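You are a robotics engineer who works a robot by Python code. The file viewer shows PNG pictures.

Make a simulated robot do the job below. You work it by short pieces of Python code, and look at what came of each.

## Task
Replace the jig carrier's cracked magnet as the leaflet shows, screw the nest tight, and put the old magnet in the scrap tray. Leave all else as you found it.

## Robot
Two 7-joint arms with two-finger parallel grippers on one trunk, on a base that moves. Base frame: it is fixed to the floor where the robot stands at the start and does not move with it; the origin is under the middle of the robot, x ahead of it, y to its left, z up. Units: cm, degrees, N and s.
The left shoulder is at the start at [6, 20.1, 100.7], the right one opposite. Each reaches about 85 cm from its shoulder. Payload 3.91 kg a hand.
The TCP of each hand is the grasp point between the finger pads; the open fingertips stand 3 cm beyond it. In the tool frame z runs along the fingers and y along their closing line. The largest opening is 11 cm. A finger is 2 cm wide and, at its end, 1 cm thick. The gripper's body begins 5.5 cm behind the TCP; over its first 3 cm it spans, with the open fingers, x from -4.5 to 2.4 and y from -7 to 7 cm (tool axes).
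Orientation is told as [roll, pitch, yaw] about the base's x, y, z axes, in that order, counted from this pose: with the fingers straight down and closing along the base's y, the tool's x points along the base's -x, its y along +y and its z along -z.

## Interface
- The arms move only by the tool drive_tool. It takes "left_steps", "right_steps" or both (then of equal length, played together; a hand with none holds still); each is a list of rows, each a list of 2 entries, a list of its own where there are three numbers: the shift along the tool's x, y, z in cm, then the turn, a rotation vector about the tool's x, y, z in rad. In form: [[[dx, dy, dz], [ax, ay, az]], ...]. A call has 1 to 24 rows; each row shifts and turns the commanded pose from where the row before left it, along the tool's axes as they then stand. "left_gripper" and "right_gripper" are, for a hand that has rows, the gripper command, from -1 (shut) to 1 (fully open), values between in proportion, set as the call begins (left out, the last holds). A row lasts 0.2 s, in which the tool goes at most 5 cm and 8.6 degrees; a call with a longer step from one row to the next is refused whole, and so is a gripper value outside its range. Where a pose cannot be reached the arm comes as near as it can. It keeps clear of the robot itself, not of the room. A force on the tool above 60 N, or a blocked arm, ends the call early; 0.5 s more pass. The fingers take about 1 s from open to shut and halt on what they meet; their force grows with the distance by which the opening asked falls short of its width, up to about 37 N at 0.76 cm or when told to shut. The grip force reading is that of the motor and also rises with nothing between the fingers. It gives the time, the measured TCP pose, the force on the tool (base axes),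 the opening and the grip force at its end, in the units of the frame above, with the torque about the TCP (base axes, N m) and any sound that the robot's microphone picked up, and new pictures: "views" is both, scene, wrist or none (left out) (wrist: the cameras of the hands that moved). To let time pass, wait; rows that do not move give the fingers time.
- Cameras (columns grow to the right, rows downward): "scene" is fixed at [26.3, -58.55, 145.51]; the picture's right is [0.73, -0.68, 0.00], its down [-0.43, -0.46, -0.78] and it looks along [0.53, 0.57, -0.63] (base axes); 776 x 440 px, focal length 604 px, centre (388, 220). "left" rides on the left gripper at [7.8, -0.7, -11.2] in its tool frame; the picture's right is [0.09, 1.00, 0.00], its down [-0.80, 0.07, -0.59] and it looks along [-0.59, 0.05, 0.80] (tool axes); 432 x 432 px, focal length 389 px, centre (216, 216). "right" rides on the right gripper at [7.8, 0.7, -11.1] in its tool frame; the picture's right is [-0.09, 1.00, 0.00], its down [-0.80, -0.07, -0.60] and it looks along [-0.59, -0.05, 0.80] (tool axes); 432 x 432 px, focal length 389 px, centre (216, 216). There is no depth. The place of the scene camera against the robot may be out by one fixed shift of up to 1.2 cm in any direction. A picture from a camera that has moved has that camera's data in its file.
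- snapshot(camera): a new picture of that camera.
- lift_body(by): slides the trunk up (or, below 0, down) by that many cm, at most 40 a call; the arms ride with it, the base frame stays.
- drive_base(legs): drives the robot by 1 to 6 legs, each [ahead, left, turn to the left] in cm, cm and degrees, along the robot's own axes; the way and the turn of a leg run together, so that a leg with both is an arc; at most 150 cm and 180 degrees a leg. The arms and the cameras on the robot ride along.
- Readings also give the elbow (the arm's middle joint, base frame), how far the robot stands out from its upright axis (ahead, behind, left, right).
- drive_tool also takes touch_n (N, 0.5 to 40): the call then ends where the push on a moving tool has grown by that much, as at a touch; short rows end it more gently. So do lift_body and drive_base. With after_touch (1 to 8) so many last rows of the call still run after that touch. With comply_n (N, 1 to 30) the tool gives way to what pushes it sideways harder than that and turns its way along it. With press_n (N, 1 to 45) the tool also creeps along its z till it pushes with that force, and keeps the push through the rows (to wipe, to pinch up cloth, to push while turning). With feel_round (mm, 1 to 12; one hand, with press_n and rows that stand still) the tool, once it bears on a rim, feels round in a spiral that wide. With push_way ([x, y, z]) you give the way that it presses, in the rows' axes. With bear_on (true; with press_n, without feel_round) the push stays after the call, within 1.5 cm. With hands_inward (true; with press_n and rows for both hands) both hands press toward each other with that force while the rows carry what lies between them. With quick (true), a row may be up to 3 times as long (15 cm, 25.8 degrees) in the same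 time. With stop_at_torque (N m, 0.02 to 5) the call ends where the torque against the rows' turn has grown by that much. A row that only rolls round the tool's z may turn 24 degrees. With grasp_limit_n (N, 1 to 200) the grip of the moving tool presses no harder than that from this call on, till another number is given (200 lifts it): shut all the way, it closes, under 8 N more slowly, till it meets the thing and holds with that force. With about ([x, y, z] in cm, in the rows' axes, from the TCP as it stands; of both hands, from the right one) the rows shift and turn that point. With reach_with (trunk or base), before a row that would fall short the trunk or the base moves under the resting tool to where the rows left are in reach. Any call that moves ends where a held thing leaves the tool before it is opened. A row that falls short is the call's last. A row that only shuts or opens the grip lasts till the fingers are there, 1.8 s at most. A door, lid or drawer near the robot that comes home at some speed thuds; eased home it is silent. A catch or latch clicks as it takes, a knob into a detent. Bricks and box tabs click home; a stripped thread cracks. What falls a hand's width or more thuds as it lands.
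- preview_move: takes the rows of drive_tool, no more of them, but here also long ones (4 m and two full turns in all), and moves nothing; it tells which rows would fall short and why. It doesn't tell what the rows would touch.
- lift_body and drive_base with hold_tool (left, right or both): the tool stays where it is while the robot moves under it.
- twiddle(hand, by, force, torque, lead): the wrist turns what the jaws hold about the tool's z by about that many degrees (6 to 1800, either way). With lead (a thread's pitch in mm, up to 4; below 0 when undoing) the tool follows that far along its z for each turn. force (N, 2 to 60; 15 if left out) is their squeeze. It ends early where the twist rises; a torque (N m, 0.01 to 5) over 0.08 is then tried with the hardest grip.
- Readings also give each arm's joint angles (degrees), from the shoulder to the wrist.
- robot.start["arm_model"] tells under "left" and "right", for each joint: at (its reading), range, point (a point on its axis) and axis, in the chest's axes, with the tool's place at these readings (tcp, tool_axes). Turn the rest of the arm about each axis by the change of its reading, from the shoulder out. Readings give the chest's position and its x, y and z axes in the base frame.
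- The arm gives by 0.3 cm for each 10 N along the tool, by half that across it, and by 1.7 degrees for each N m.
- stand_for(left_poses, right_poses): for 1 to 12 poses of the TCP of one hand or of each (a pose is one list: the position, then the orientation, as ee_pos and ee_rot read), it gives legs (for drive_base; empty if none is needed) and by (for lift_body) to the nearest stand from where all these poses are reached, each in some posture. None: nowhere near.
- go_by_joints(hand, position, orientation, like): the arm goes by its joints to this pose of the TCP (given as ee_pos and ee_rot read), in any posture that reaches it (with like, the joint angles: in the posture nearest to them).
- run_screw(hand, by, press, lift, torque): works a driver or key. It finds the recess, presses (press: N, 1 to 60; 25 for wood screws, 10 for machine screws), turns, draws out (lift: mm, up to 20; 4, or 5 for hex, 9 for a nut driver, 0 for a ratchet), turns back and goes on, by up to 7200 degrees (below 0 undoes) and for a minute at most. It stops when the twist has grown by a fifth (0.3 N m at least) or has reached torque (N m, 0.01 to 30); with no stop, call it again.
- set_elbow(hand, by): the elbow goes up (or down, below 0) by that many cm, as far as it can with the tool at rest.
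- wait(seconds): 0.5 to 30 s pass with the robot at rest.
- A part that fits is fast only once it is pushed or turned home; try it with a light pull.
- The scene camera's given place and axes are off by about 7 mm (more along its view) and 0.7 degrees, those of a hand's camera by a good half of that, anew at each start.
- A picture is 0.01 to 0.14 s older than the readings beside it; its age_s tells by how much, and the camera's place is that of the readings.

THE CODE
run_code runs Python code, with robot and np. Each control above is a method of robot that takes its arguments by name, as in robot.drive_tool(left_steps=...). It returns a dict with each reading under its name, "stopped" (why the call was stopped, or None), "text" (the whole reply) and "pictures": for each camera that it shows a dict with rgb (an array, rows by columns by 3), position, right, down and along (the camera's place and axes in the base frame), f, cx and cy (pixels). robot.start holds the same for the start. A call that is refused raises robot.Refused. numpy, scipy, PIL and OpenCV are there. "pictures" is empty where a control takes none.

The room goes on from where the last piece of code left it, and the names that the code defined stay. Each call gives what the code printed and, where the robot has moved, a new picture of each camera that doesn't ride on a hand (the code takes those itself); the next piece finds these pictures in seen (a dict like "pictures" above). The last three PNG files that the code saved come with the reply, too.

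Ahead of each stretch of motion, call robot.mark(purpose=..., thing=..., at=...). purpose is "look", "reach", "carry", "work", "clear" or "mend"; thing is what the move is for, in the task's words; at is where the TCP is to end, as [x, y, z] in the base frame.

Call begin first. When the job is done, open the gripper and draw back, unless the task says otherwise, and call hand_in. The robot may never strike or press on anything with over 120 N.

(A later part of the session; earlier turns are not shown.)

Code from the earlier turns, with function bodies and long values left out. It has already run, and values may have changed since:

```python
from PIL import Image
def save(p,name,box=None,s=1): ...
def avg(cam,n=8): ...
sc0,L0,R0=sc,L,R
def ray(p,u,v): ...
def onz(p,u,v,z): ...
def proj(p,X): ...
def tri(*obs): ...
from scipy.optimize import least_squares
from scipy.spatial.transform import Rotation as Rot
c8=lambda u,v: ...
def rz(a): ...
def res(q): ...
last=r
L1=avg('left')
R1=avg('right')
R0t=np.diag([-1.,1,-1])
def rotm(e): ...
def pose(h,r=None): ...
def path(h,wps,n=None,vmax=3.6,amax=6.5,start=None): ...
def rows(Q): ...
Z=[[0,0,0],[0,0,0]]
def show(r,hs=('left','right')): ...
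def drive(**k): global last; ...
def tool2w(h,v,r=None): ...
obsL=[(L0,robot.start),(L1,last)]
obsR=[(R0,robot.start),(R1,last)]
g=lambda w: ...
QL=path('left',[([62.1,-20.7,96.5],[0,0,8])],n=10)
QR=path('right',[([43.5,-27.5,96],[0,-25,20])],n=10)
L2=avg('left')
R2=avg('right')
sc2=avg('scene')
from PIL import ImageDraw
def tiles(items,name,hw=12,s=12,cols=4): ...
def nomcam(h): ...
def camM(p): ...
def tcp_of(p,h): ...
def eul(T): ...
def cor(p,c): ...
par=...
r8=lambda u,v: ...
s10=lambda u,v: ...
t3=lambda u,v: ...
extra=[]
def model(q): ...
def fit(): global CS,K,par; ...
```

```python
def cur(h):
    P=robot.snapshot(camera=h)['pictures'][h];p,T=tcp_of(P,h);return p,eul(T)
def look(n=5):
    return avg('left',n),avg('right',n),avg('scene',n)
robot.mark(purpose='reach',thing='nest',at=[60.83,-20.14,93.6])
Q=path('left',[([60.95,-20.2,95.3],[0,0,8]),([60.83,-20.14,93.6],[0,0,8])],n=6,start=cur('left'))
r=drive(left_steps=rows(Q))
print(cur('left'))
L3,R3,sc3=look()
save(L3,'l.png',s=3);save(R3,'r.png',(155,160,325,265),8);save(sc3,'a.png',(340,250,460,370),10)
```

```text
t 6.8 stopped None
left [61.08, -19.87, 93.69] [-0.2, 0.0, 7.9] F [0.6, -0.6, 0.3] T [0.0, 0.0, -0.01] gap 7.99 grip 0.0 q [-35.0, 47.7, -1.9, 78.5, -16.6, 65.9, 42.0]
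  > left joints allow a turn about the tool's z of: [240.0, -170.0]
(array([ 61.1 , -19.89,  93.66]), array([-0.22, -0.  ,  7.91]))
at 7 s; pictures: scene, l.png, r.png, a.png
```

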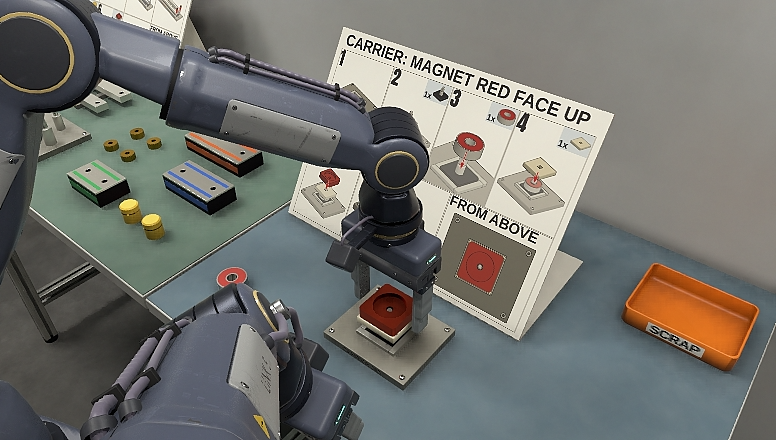

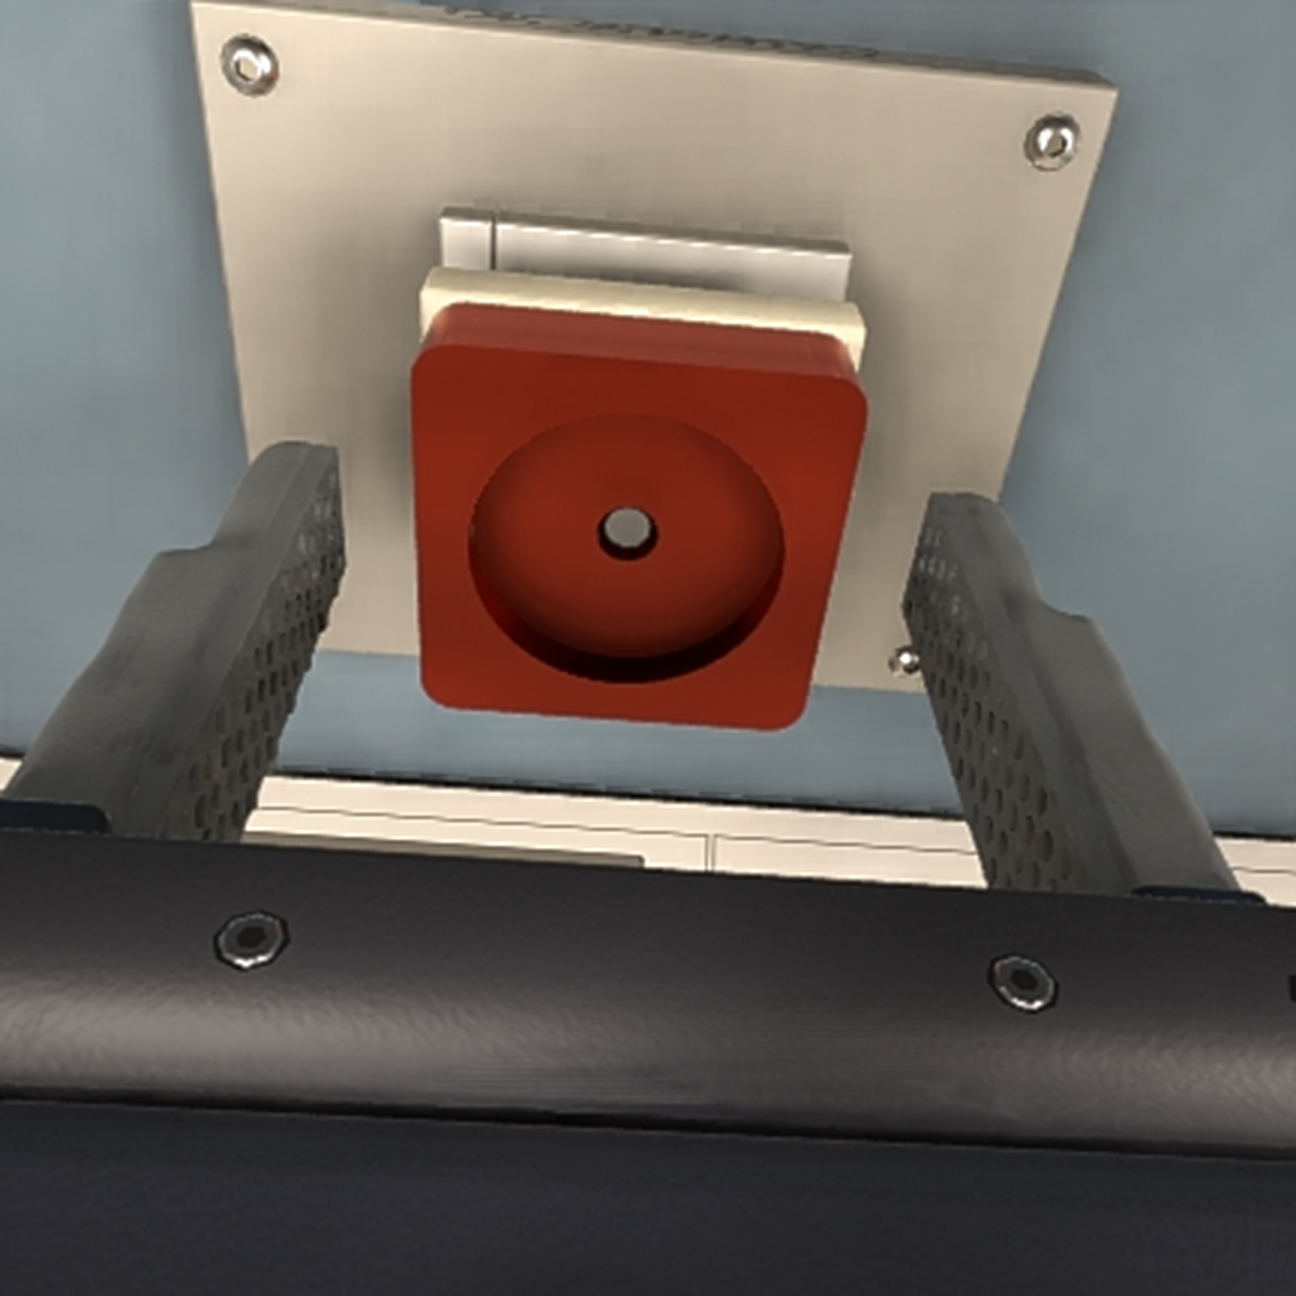

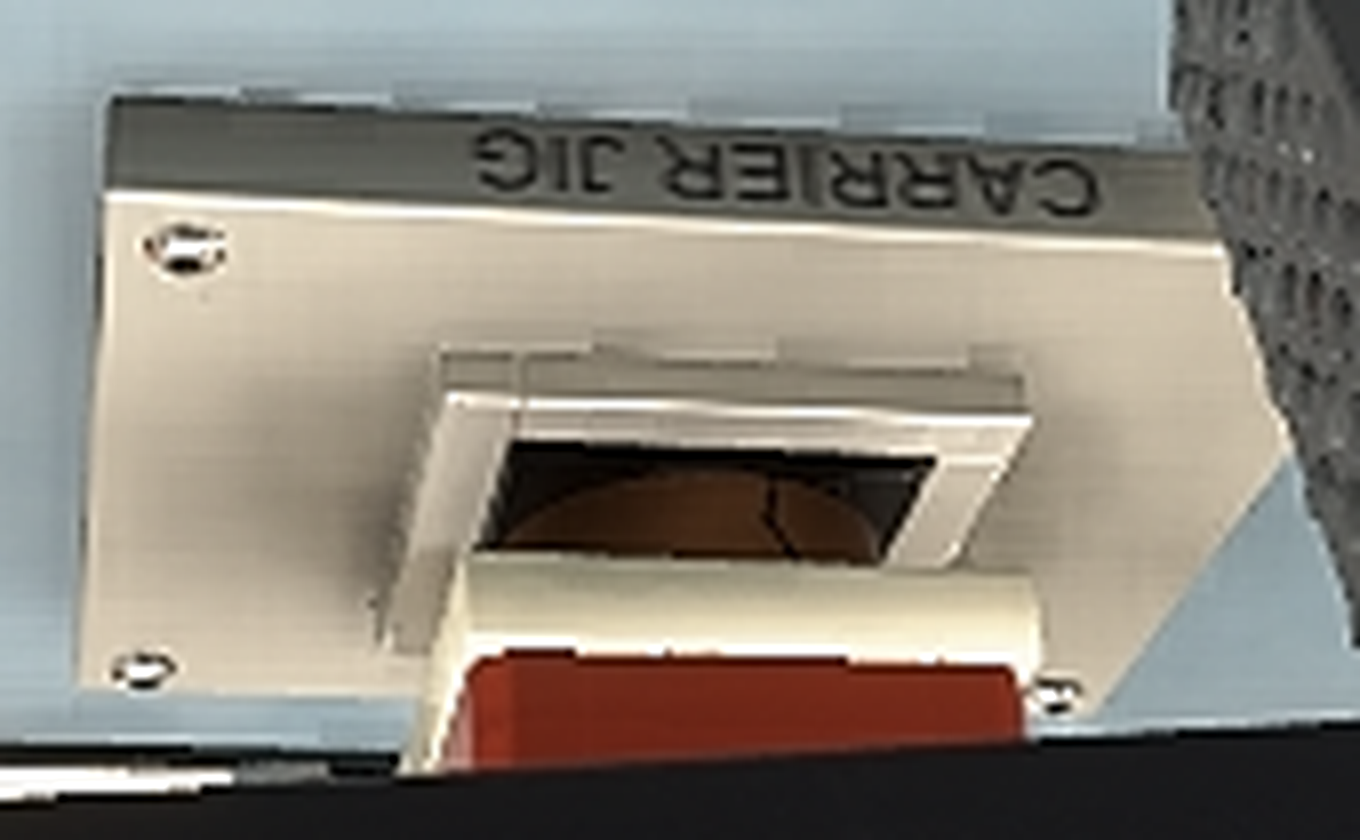

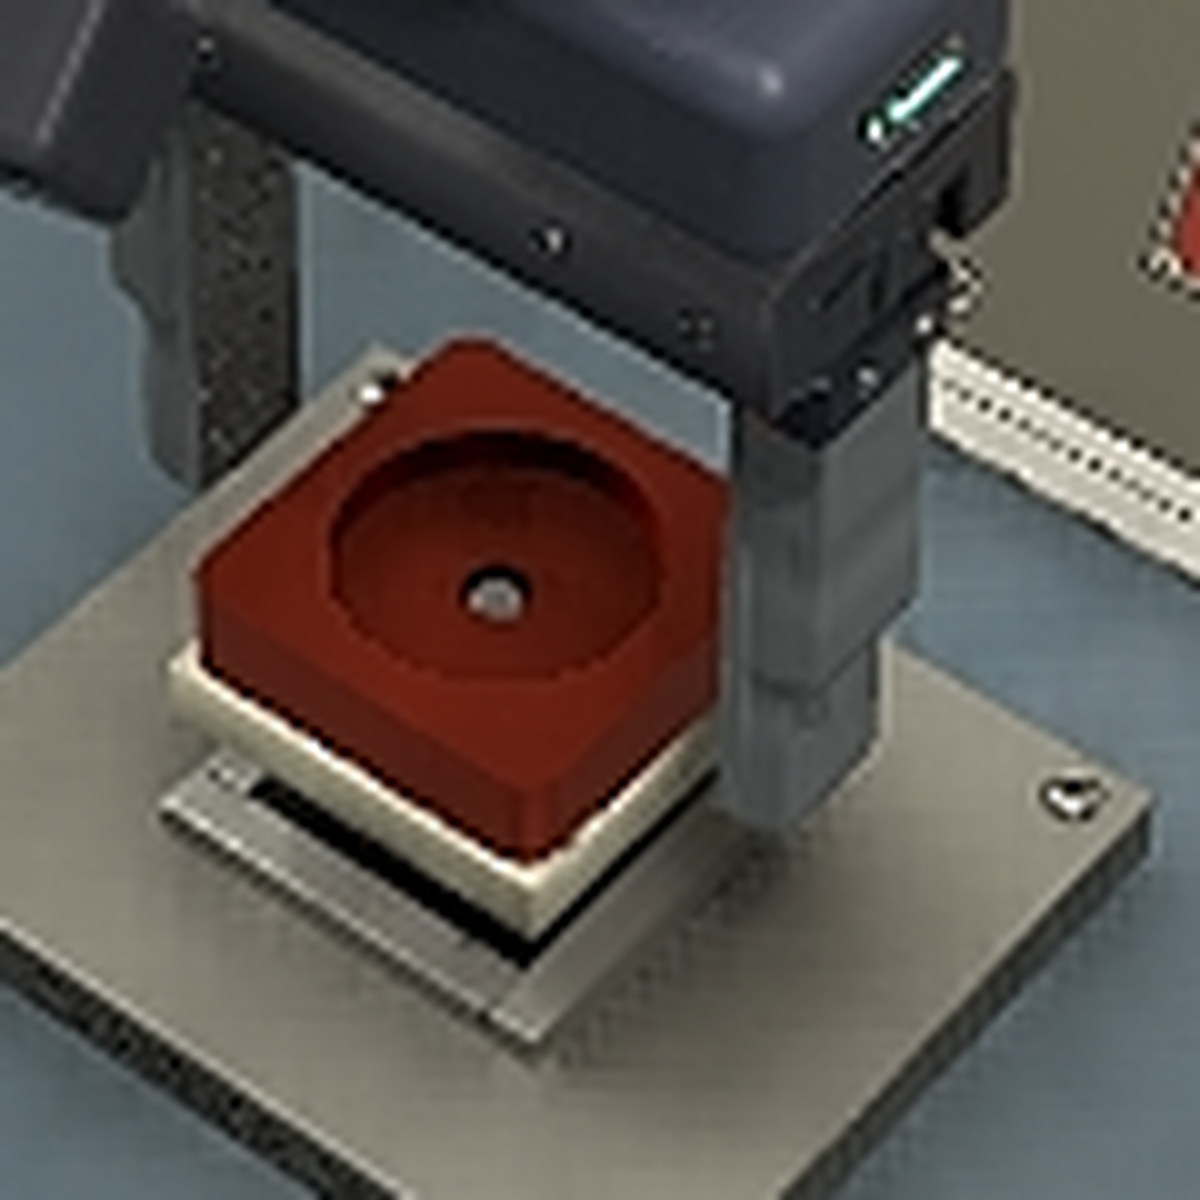

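```python
def CP(i,j,l): return np.array([K.x,K.y,K.zt])+rz(K.a)@np.array([i,j,l])
def moved(p,c,piv):
    q=dict(p);D=Rot.from_rotvec(np.radians(c[3:])).as_matrix();N=D@camM(p)
    q.update(position=piv+D@(np.array(p['position'])-piv)+c[:3],right=N[:,0],down=N[:,1],along=N[:,2]);return q
def pnp(P,h,pts,sp=.3,sr=.25):
    piv=tcp_of(P,h)[0];cc=CS[h[0].upper()]
    f=lambda c:np.r_[np.concatenate([(proj(cor(moved(P,c,piv),cc),X)-np.array(uv))/.4 for X,uv in pts]),c[:3]/sp,c[3:]/sr]
    s=least_squares(f,np.zeros(6));Pn=moved(P,s.x,piv);p,T=tcp_of(Pn,h);print('pnp',p,eul(T),'delta',s.x,'rms',np.sqrt(np.mean(s.fun**2)).round(2));return Pn
pts=[(CP(-K.d,-K.w,K.h),t3(190,2)),(CP(-K.d,K.w,K.h),t3(1119,90)),(CP(-K.sd,-K.sw,K.sz),t3(249,65)),(CP(-K.sd,K.sw,K.sz),t3(1052,141)),(CP(K.sd,K.sw,K.sz),t3(905,661)),(CP(0,0,K.rz),t3(628,533)),(CP(-K.fw,-K.fw,K.fz),t3(439,218)),(CP(-K.fw,K.fw,K.fz),t3(852,254))]
L3c=cor(pnp(L3,'left',pts),CS['L'])
for uv in [(411,375),(422,680),(866,425),(808,705),(450,345),(820,376),(460,708),(770,730),(468,545),(785,550),(630,412),(620,684)]:
    print(rz(K.a).T@(onz(L3c,*t3(*uv),K.zt+K.nz)-CP(0,0,0)))
```

```text
pnp [ 61.   -20.05  93.64] [-0.   -0.33  8.17] delta [-0.1  -0.17 -0.02  0.27 -0.29  0.26] rms 1.16
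[-2.38 -2.8   5.82]
[ 2.31 -2.79  5.82]
[-2.22  2.81  5.82]
[2.27 2.84 5.82]
[-2.8  -2.32  5.82]
[-2.8   2.13  5.82]
[ 2.78 -2.25  5.82]
[2.8  2.36 5.82]
[-0.04 -2.12  5.82]
[-0.33  2.09  5.82]
[-2.13 -0.12  5.82]
[2.13 0.07 5.82]
at 7 s; pictures: none, as the robot has not moved
```

```python
def wrow(h,d,rv=(0,0,0),T=None):
    T=rotm(pose(h)[1]) if T is None else T
    return [(T.T@np.array(d,float)).round(4).tolist(),(T.T@np.radians(rv)).round(5).tolist()]
r=drive(left_steps=[wrow('left',[-.15,-.08,-.03]),Z,Z,Z],left_gripper=-1)
print(cur('left'))
L4,R4,sc4=look()
save(L4,'l.png',s=3);save(sc4,'a.png',(340,250,460,370),10)
```

```text
t 8.0 stopped None
left [61.04, -20.01, 93.7] [0.1, -0.2, 7.9] F [-1.0, -0.3, 2.2] T [0.02, -0.02, 0.0] gap 5.56 grip 37.0 q [-35.4, 47.6, -2.0, 78.8, -16.8, 65.9, 42.4]
  > left_mean force: [-0.32, -0.41, 1.32]
  > right_mean force: [-0.13, -0.19, -0.05]
  > left joints allow a turn about the tool's z of: [240.0, -170.0]
(array([ 60.96, -19.92,  93.74]), array([ 0.11, -0.08,  8.05]))
at 8 s; pictures: scene, l.png, a.png
```

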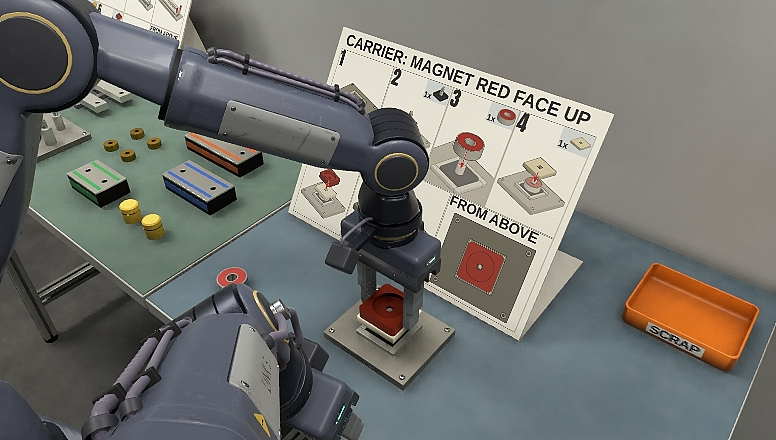

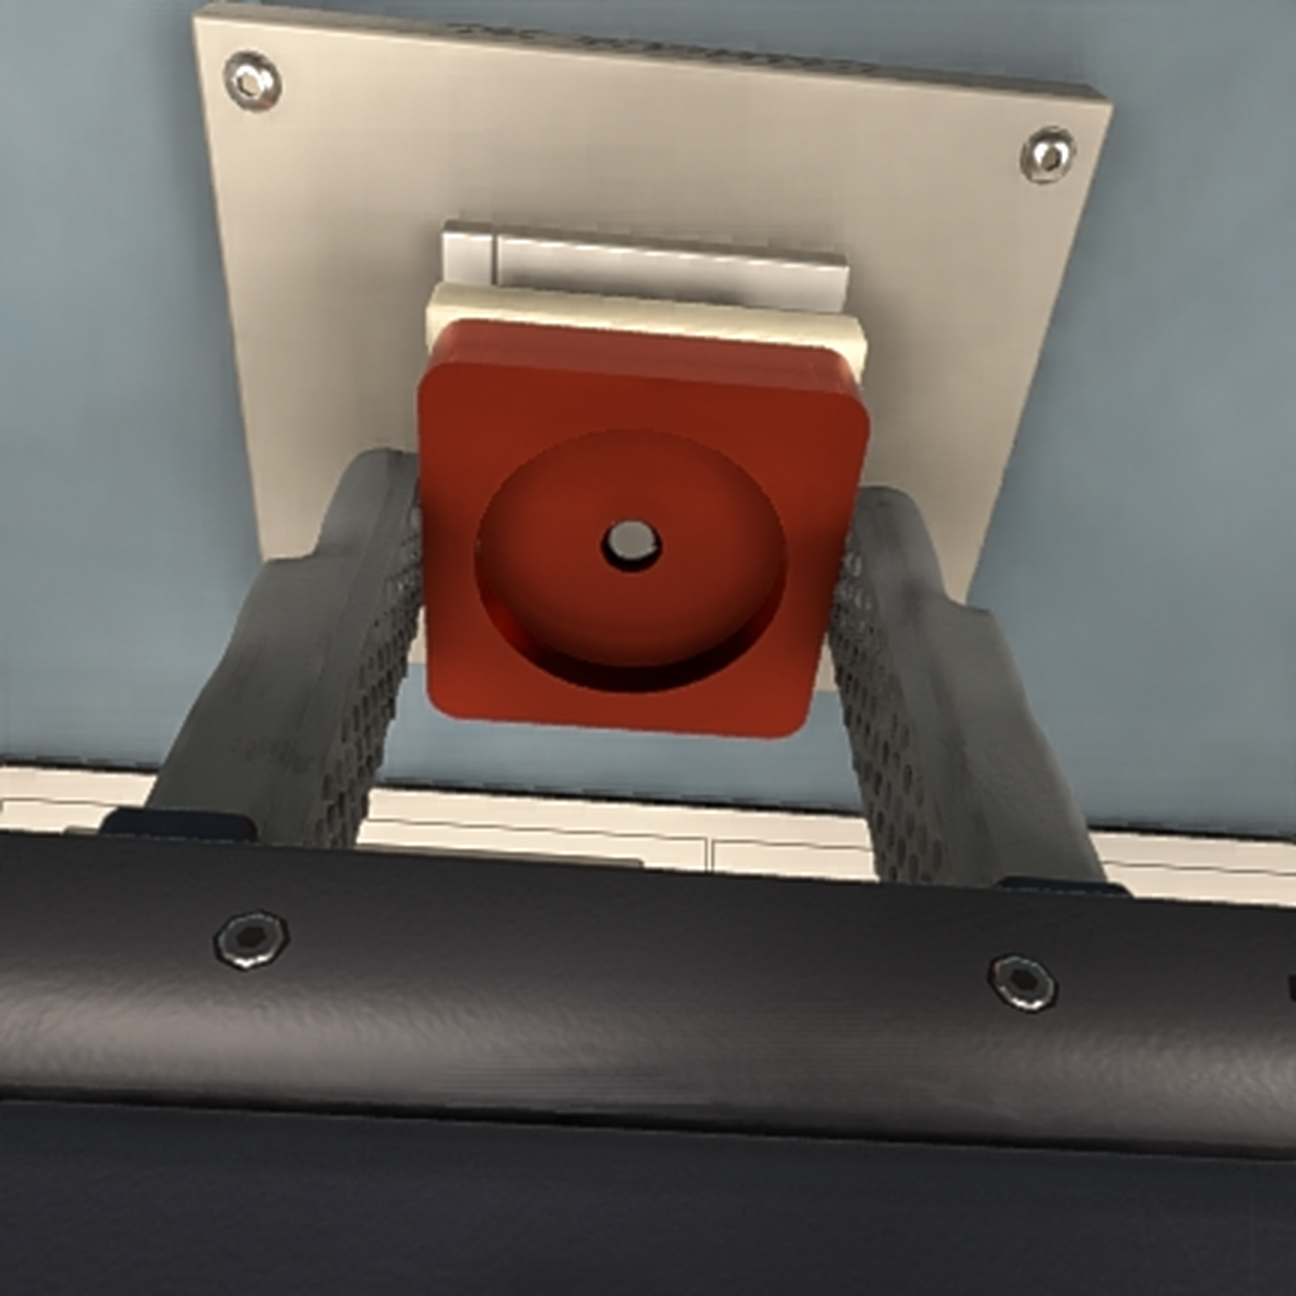

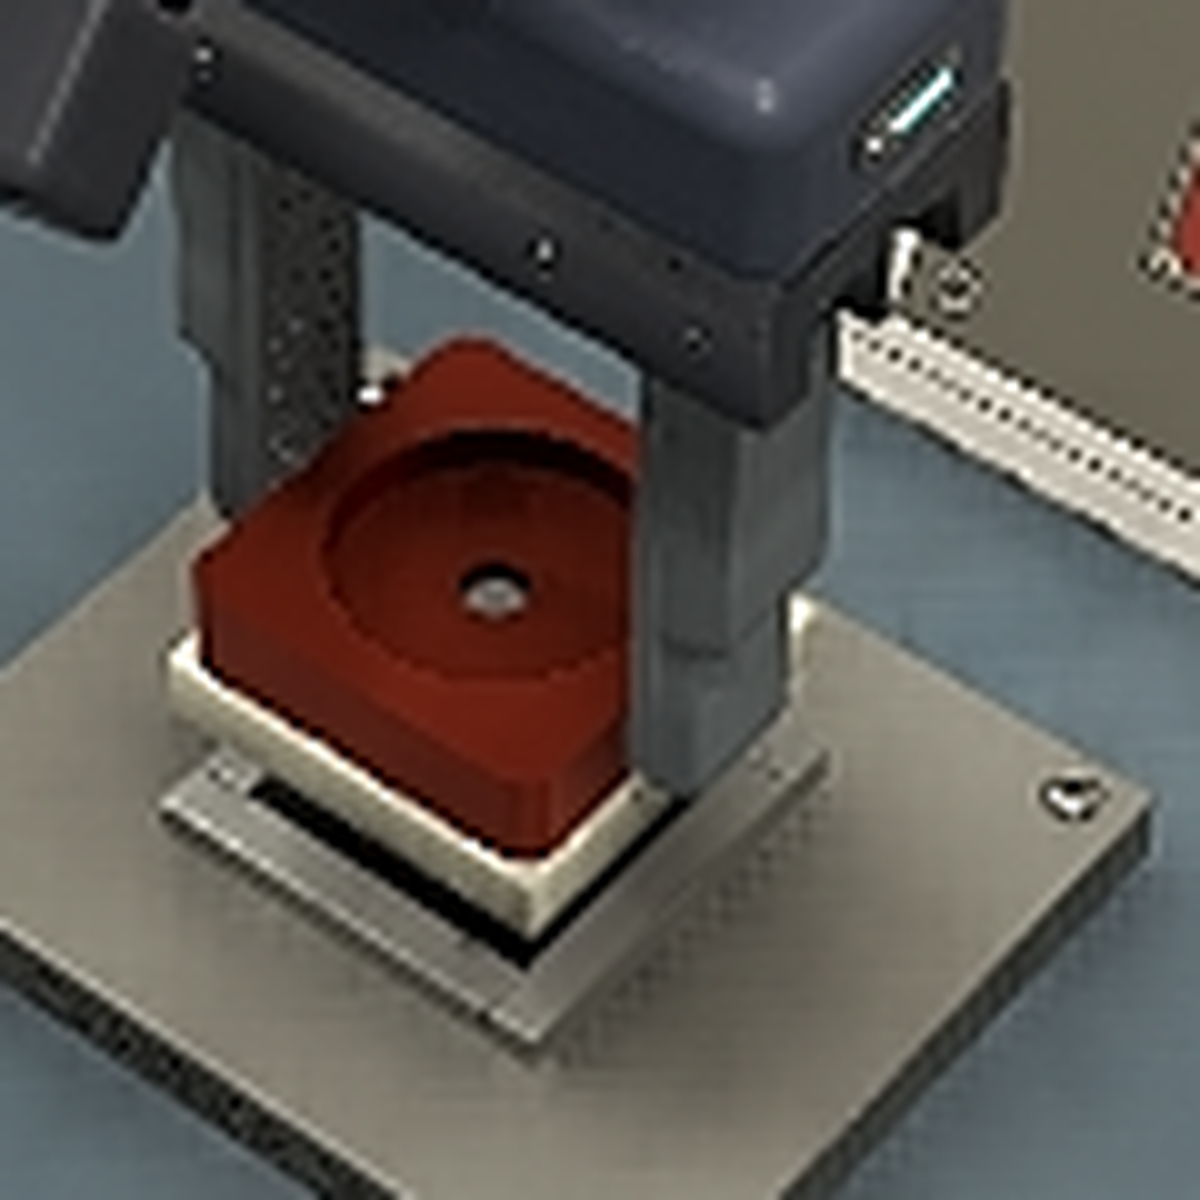

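```python
def roll(degs,lead=0):
    # degs: yaw steps (anticlockwise from above positive); lead: cm rise for each turn
    return [[[0,0,-lead*a/360],[0,0,-np.radians(a)]] for a in degs]
robot.mark(purpose='work',thing='nest',at=[60.9,-20.05,93.7])
r=drive(left_steps=roll([3,5,8,14,20,20,14,6],.1),stop_at_torque=2.0)
print(cur('left'))
L5,R5,sc5=look()
save(L5,'l.png',s=3);save(R5,'r.png',(155,160,325,265),8);save(sc5,'a.png',(340,250,460,370),10)
```

```text
t 10.0 stopped None
left [60.84, -20.13, 93.77] [-0.5, 0.1, 98.3] F [3.0, 0.9, -0.8] T [0.09, -0.1, -0.03] gap 5.56 grip 36.9 q [-48.6, 49.4, -23.7, 79.4, 0.4, 63.7, 121.1]
  > left joints allow a turn about the tool's z of: [330.0, -80.0]
(array([ 60.95, -20.05,  93.7 ]), array([-0.57,  0.11, 98.26]))
at 10 s; pictures: scene, l.png, r.png, a.png
```

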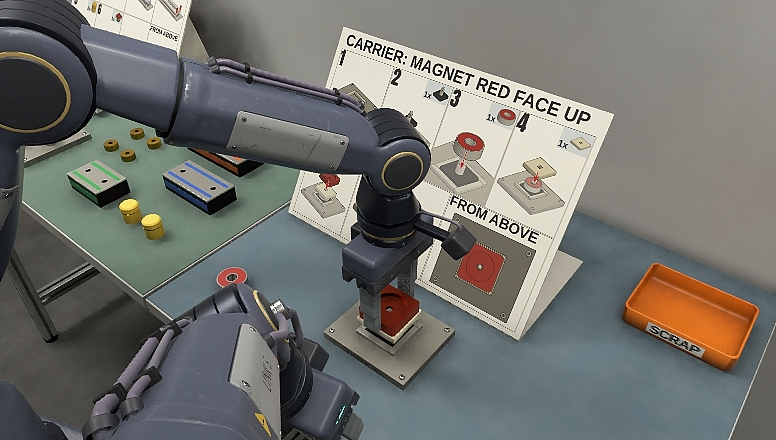

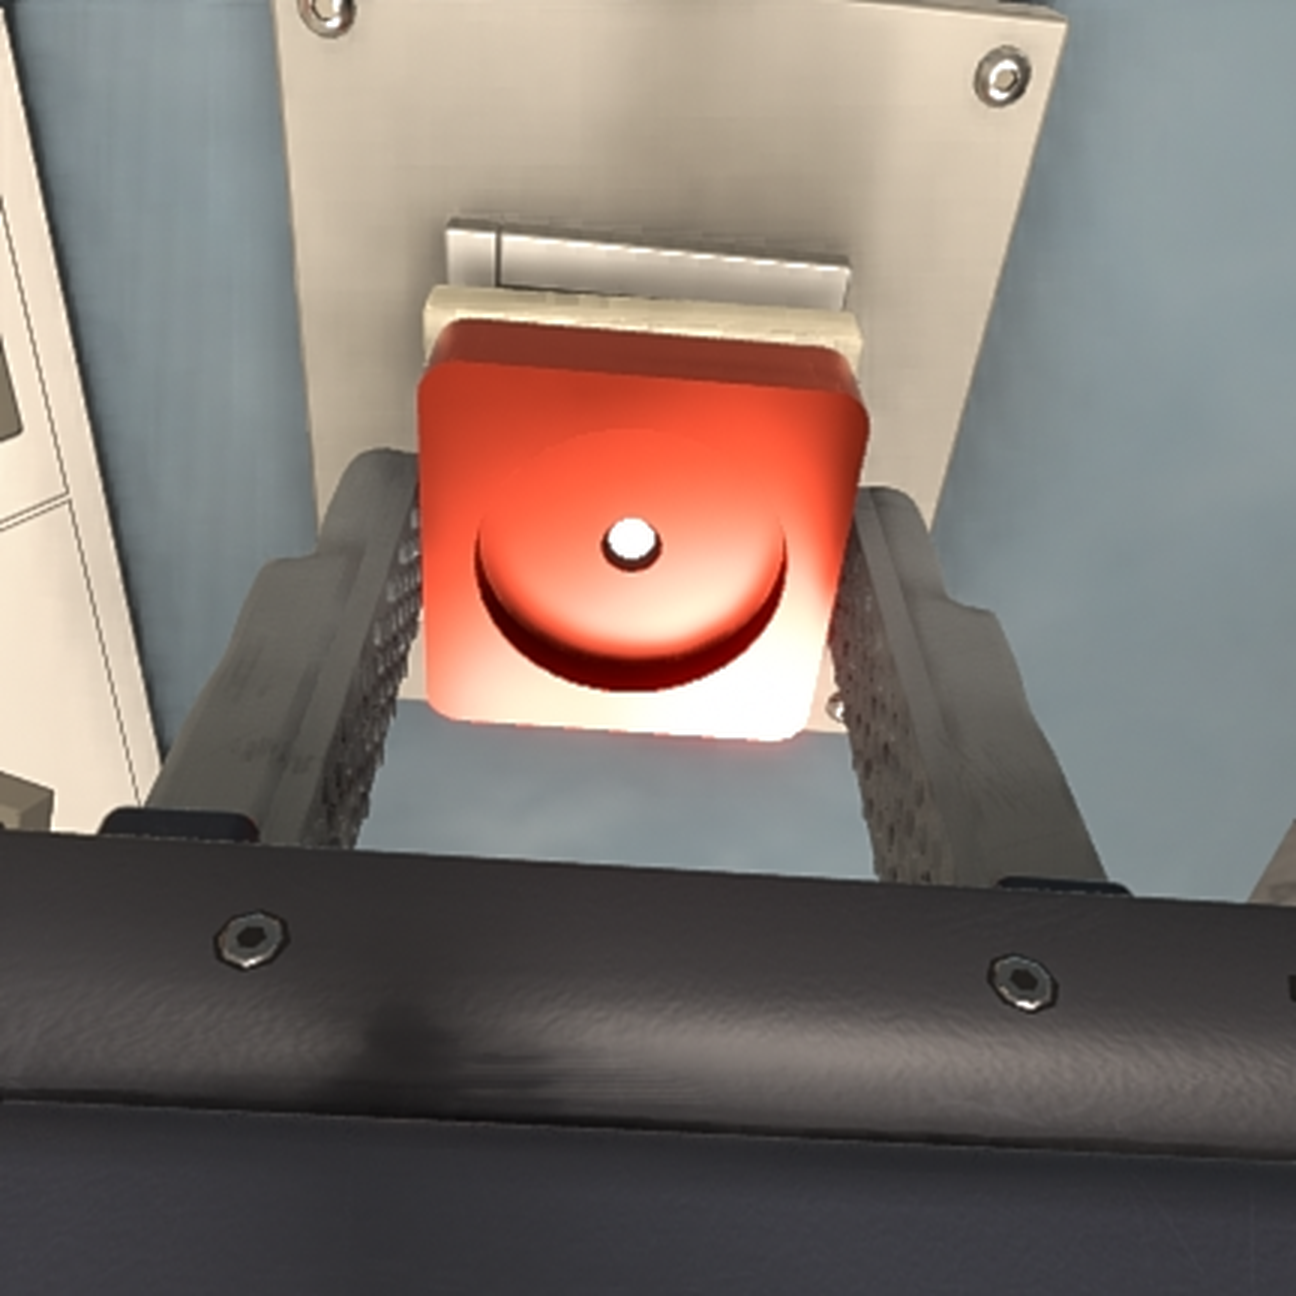

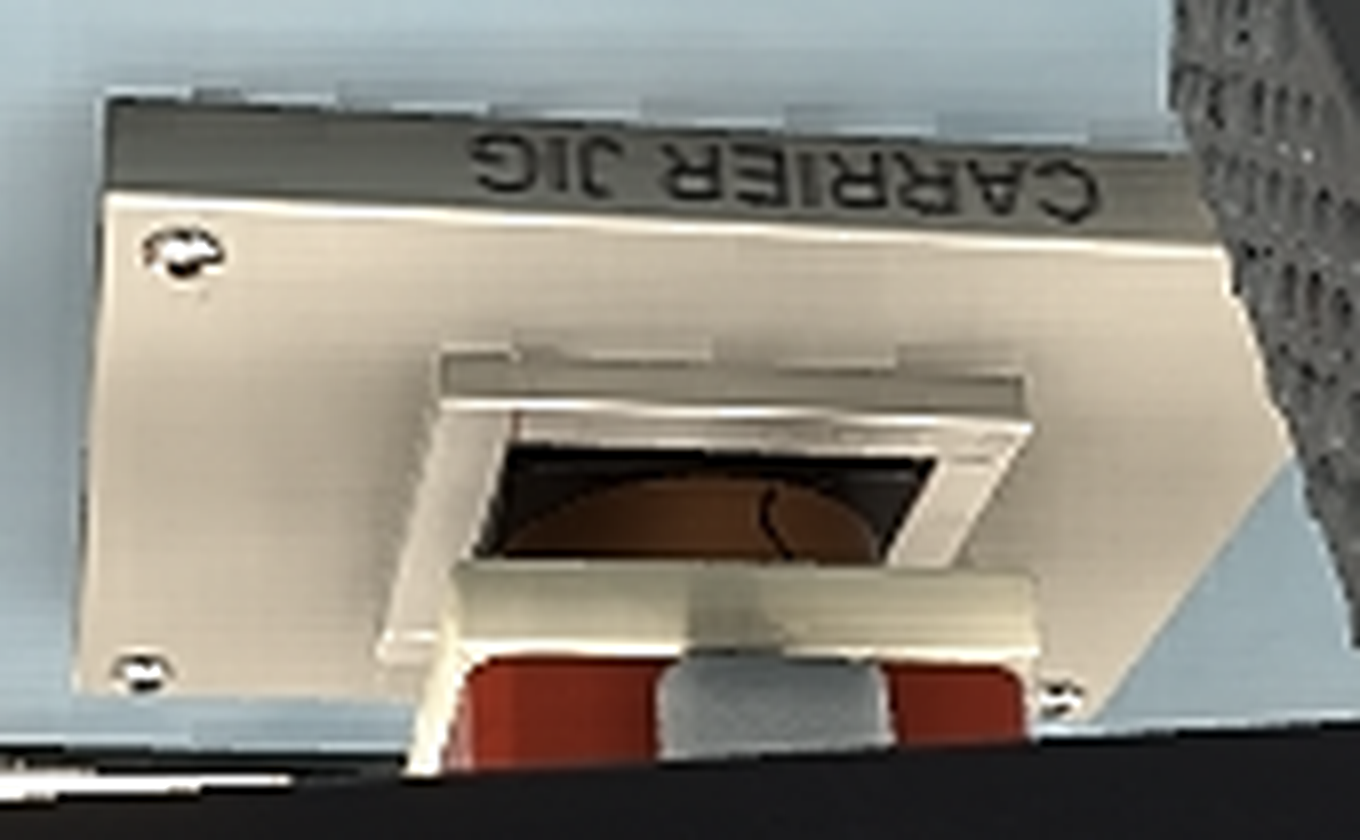

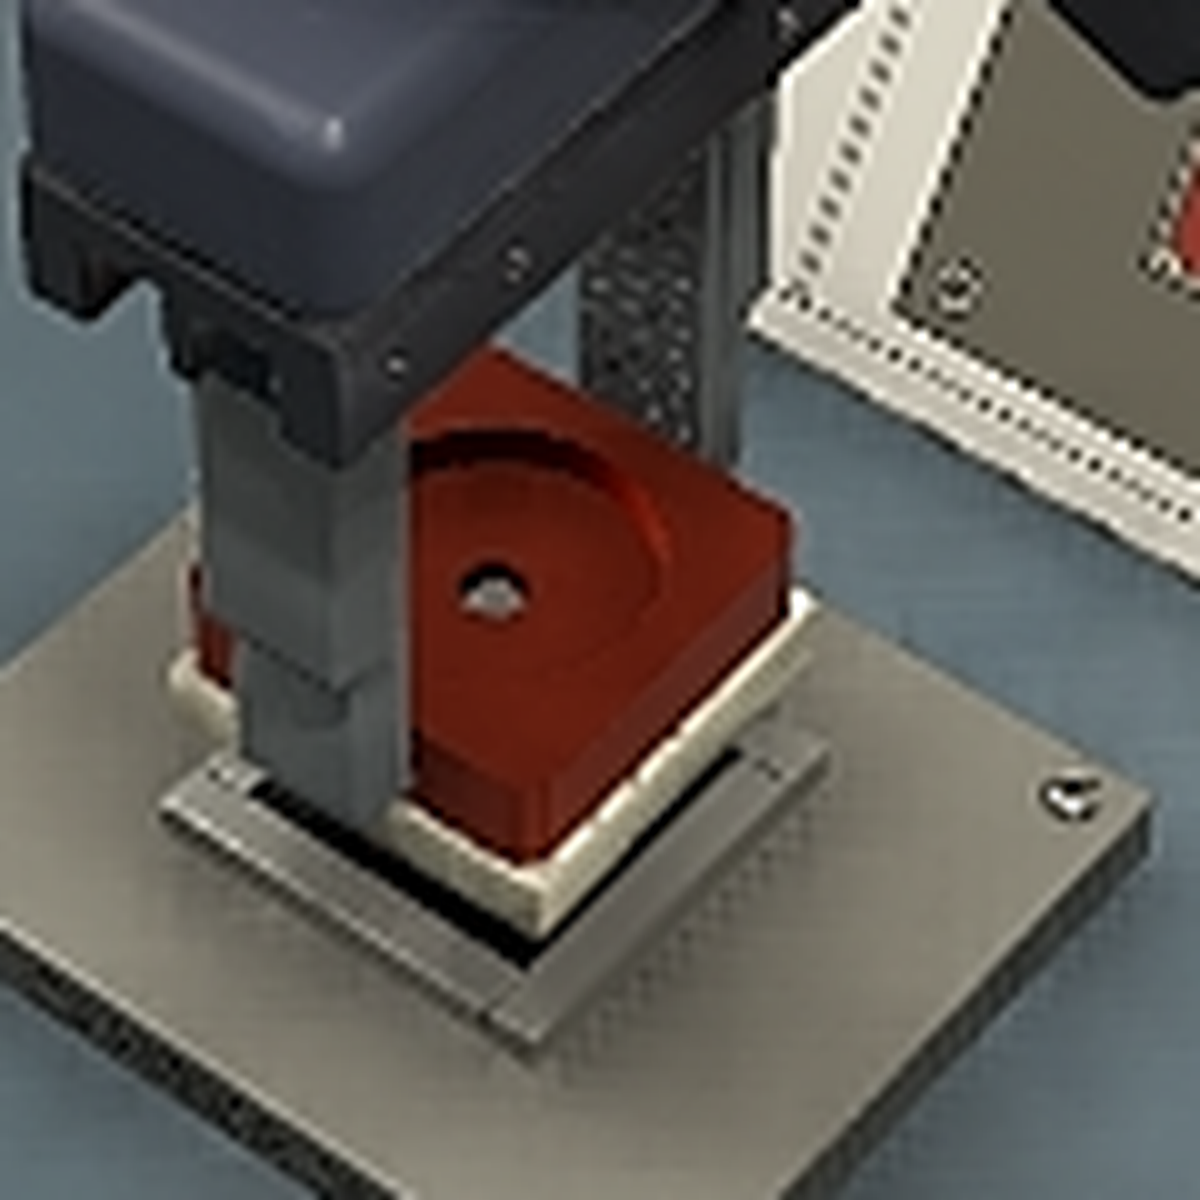

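```python
def prof(total,mx=23.5):
    n=int(np.ceil(abs(total)/mx+1.2));w=np.minimum(1,np.minimum(np.arange(n)+1,n-np.arange(n))/2.2);return (w/w.sum()*total).tolist()
def q_(**k):
    global last
    last=robot.drive_tool(**k)
    ex=[l for l in last['text'].split('\n') if not l.startswith(('t:','left','right','trunk','robot x','stands','chest'))]
    if last['stopped'] or ex: show(last,[h for h in('left','right') if h+'_steps' in k])
    return last
S=cor(sc0,CS['S'])
b=onz(S,520,340,K.zt+.2);o,d=ray(S,614,114);n=rz(8)@np.array([0,1,0]);tp=o+d*((b-o)@n)/(d@n)
print('leaflet in jig frame',rz(8).T@(b-CP(0,0,0)),rz(8).T@(tp-CP(0,0,0)))
q_(left_steps=[Z],left_gripper=g(8.8));print(last['left_finger_gap'],last['t'])
assert last['left_finger_gap']>8.3
rw=roll(prof(-270));rw[0][0]=wrow('left',[.04,.01,.03])[0]
r=drive(left_steps=rw)
L6,R6,sc6=look();print(cur('left'))
save(L6,'l.png',s=3);save(R6,'r.png',(155,160,325,265),8)
```

```text
leaflet in jig frame [  9.89 -13.49   0.2 ] [ 24.72 -13.49  26.39]
8.79 11.0
t 14.0 stopped None
left [60.82, -19.99, 93.84] [-0.1, 0.3, -172.4] F [-0.5, -0.1, 0.3] T [0.03, -0.02, -0.01] gap 8.79 grip 0.0 q [-13.6, 52.7, 35.2, 78.7, -44.4, 75.7, -120.7]
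  > left joints allow a turn about the tool's z of: [60.0, -350.0]
(array([ 61.04, -19.96,  93.66]), array([  -0.05,    0.15, -172.4 ]))
at 14 s; pictures: scene, l.png, r.png
```

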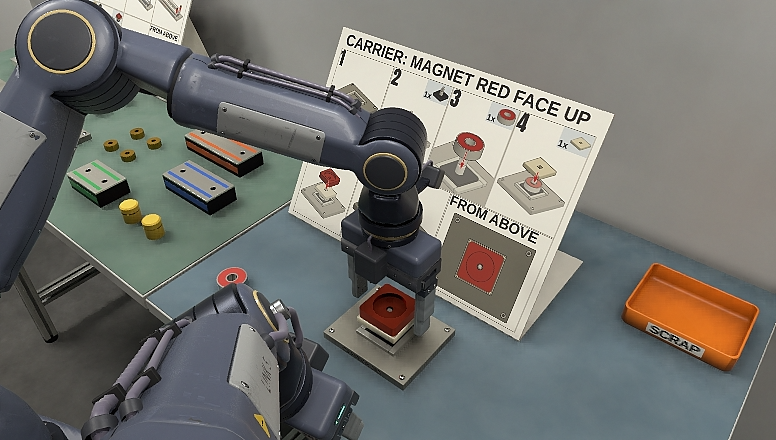

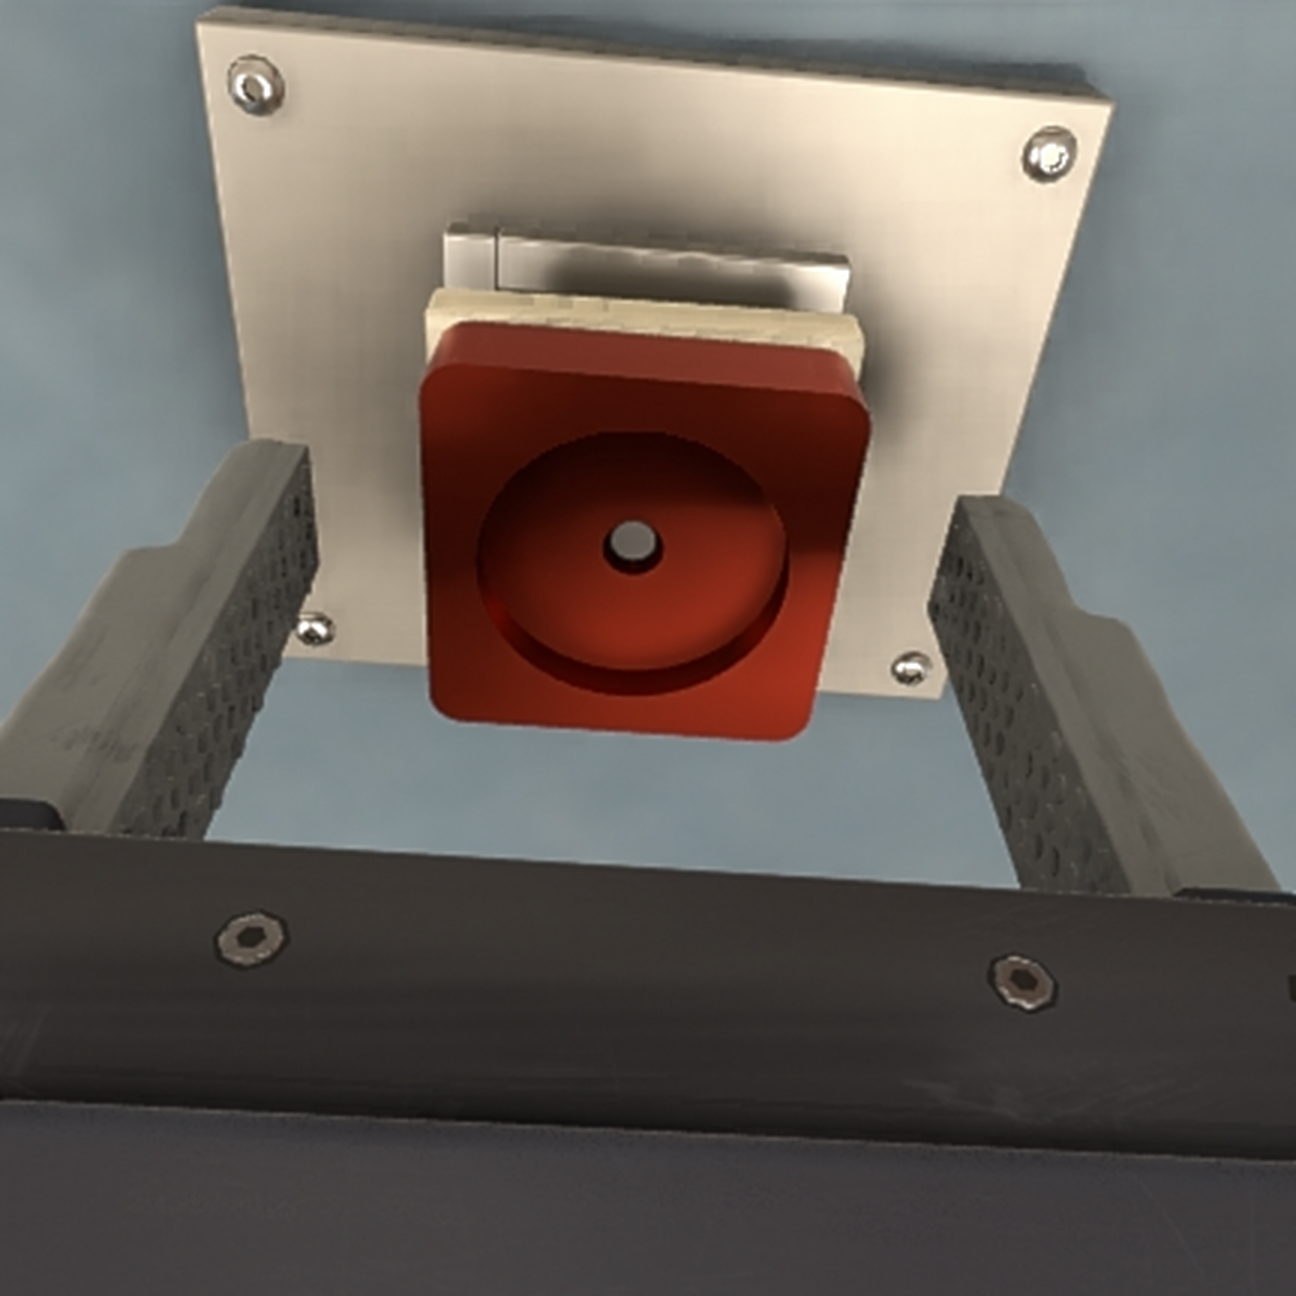

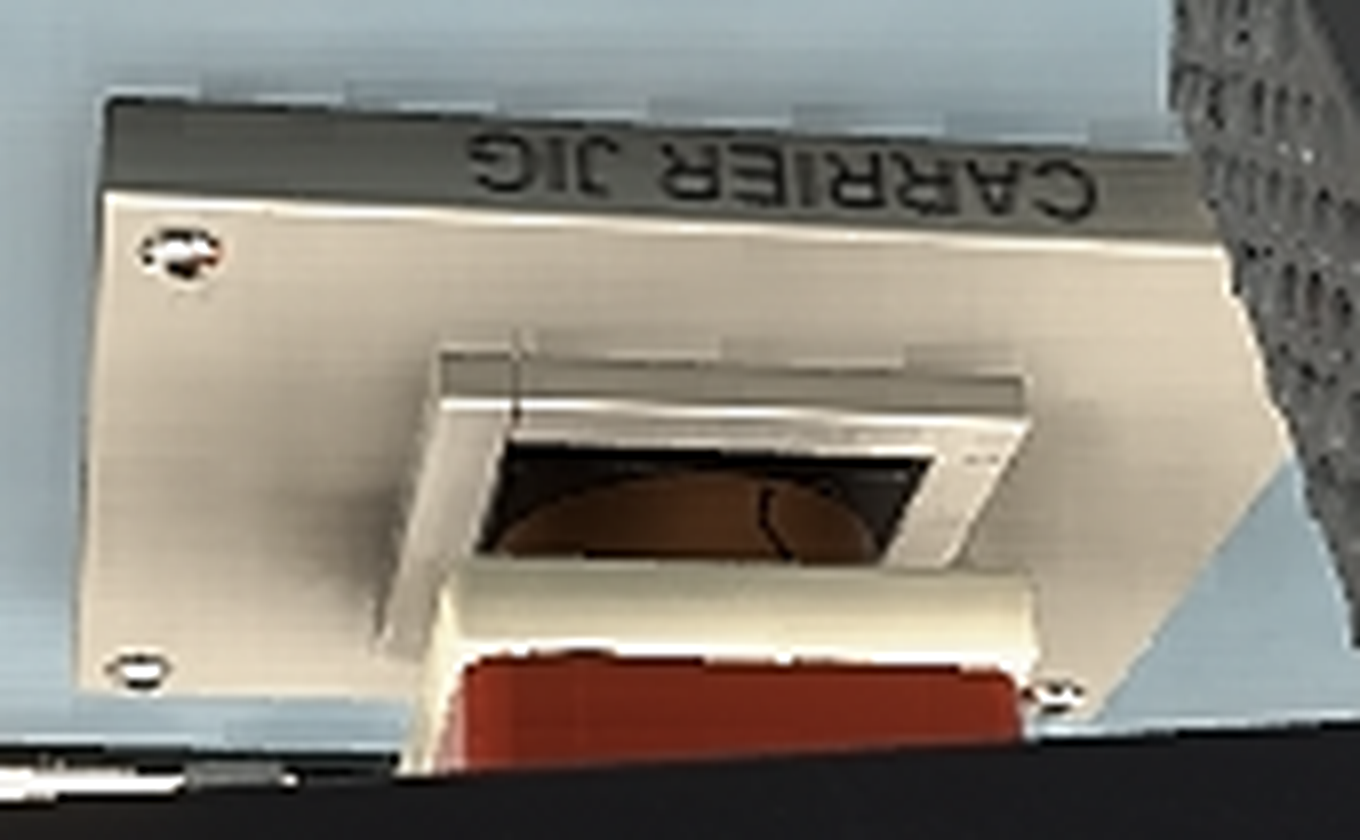

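```python
q_(left_steps=[Z],left_gripper=-1);show(last,['left'])
r=drive(left_steps=roll(prof(270),.1),stop_at_torque=1.5);turned=360
L7,R7,sc7=look();print(cur('left'))
def cmp(ps,box,s,name):
    W,H=(box[2]-box[0])*s,(box[3]-box[1])*s;c=min(len(ps),max(1,1500//W));im=Image.new('RGB',(W*c,H*((len(ps)+c-1)//c)))
    for i,p in enumerate(ps): im.paste(Image.fromarray(p['rgb']).crop(box).resize((W,H),Image.BICUBIC),(W*(i%c),H*(i//c)))
    im.save(name)
cmp([L5,L7],(130,65,300,255),4,'l.png');cmp([L4,L5,L7],(192,164,228,200),12,'a.png');cmp([R5,R7],(195,200,295,262),7,'r.png')
```

```text
t 15.9 stopped None
left [60.94, -20.07, 93.8] [-0.1, 0.2, -172.2] F [0.6, 0.0, -0.7] T [0.07, -0.03, -0.01] gap 5.58 grip 37.3 q [-13.7, 52.6, 35.2, 78.6, -44.2, 75.8, -120.6]
  > left_mean force: [-0.36, 0.07, -0.16]
  > right_mean force: [-0.03, -0.12, -0.24]
  > left joints allow a turn about the tool's z of: [60.0, -350.0]
t 18.9 stopped None
left [60.89, -20.06, 93.99] [-0.1, -0.3, 98.0] F [-0.1, 2.8, 0.6] T [0.11, 0.03, -0.07] gap 5.58 grip 36.5 q [-48.4, 49.8, -23.5, 78.5, 0.3, 64.7, 121.0]
  > left joints allow a turn about the tool's z of: [330.0, -80.0]
(array([ 60.98, -20.21,  93.91]), array([-0.21, -0.17, 98.05]))
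at 19 s; pictures: scene, l.png, a.png, r.png
```

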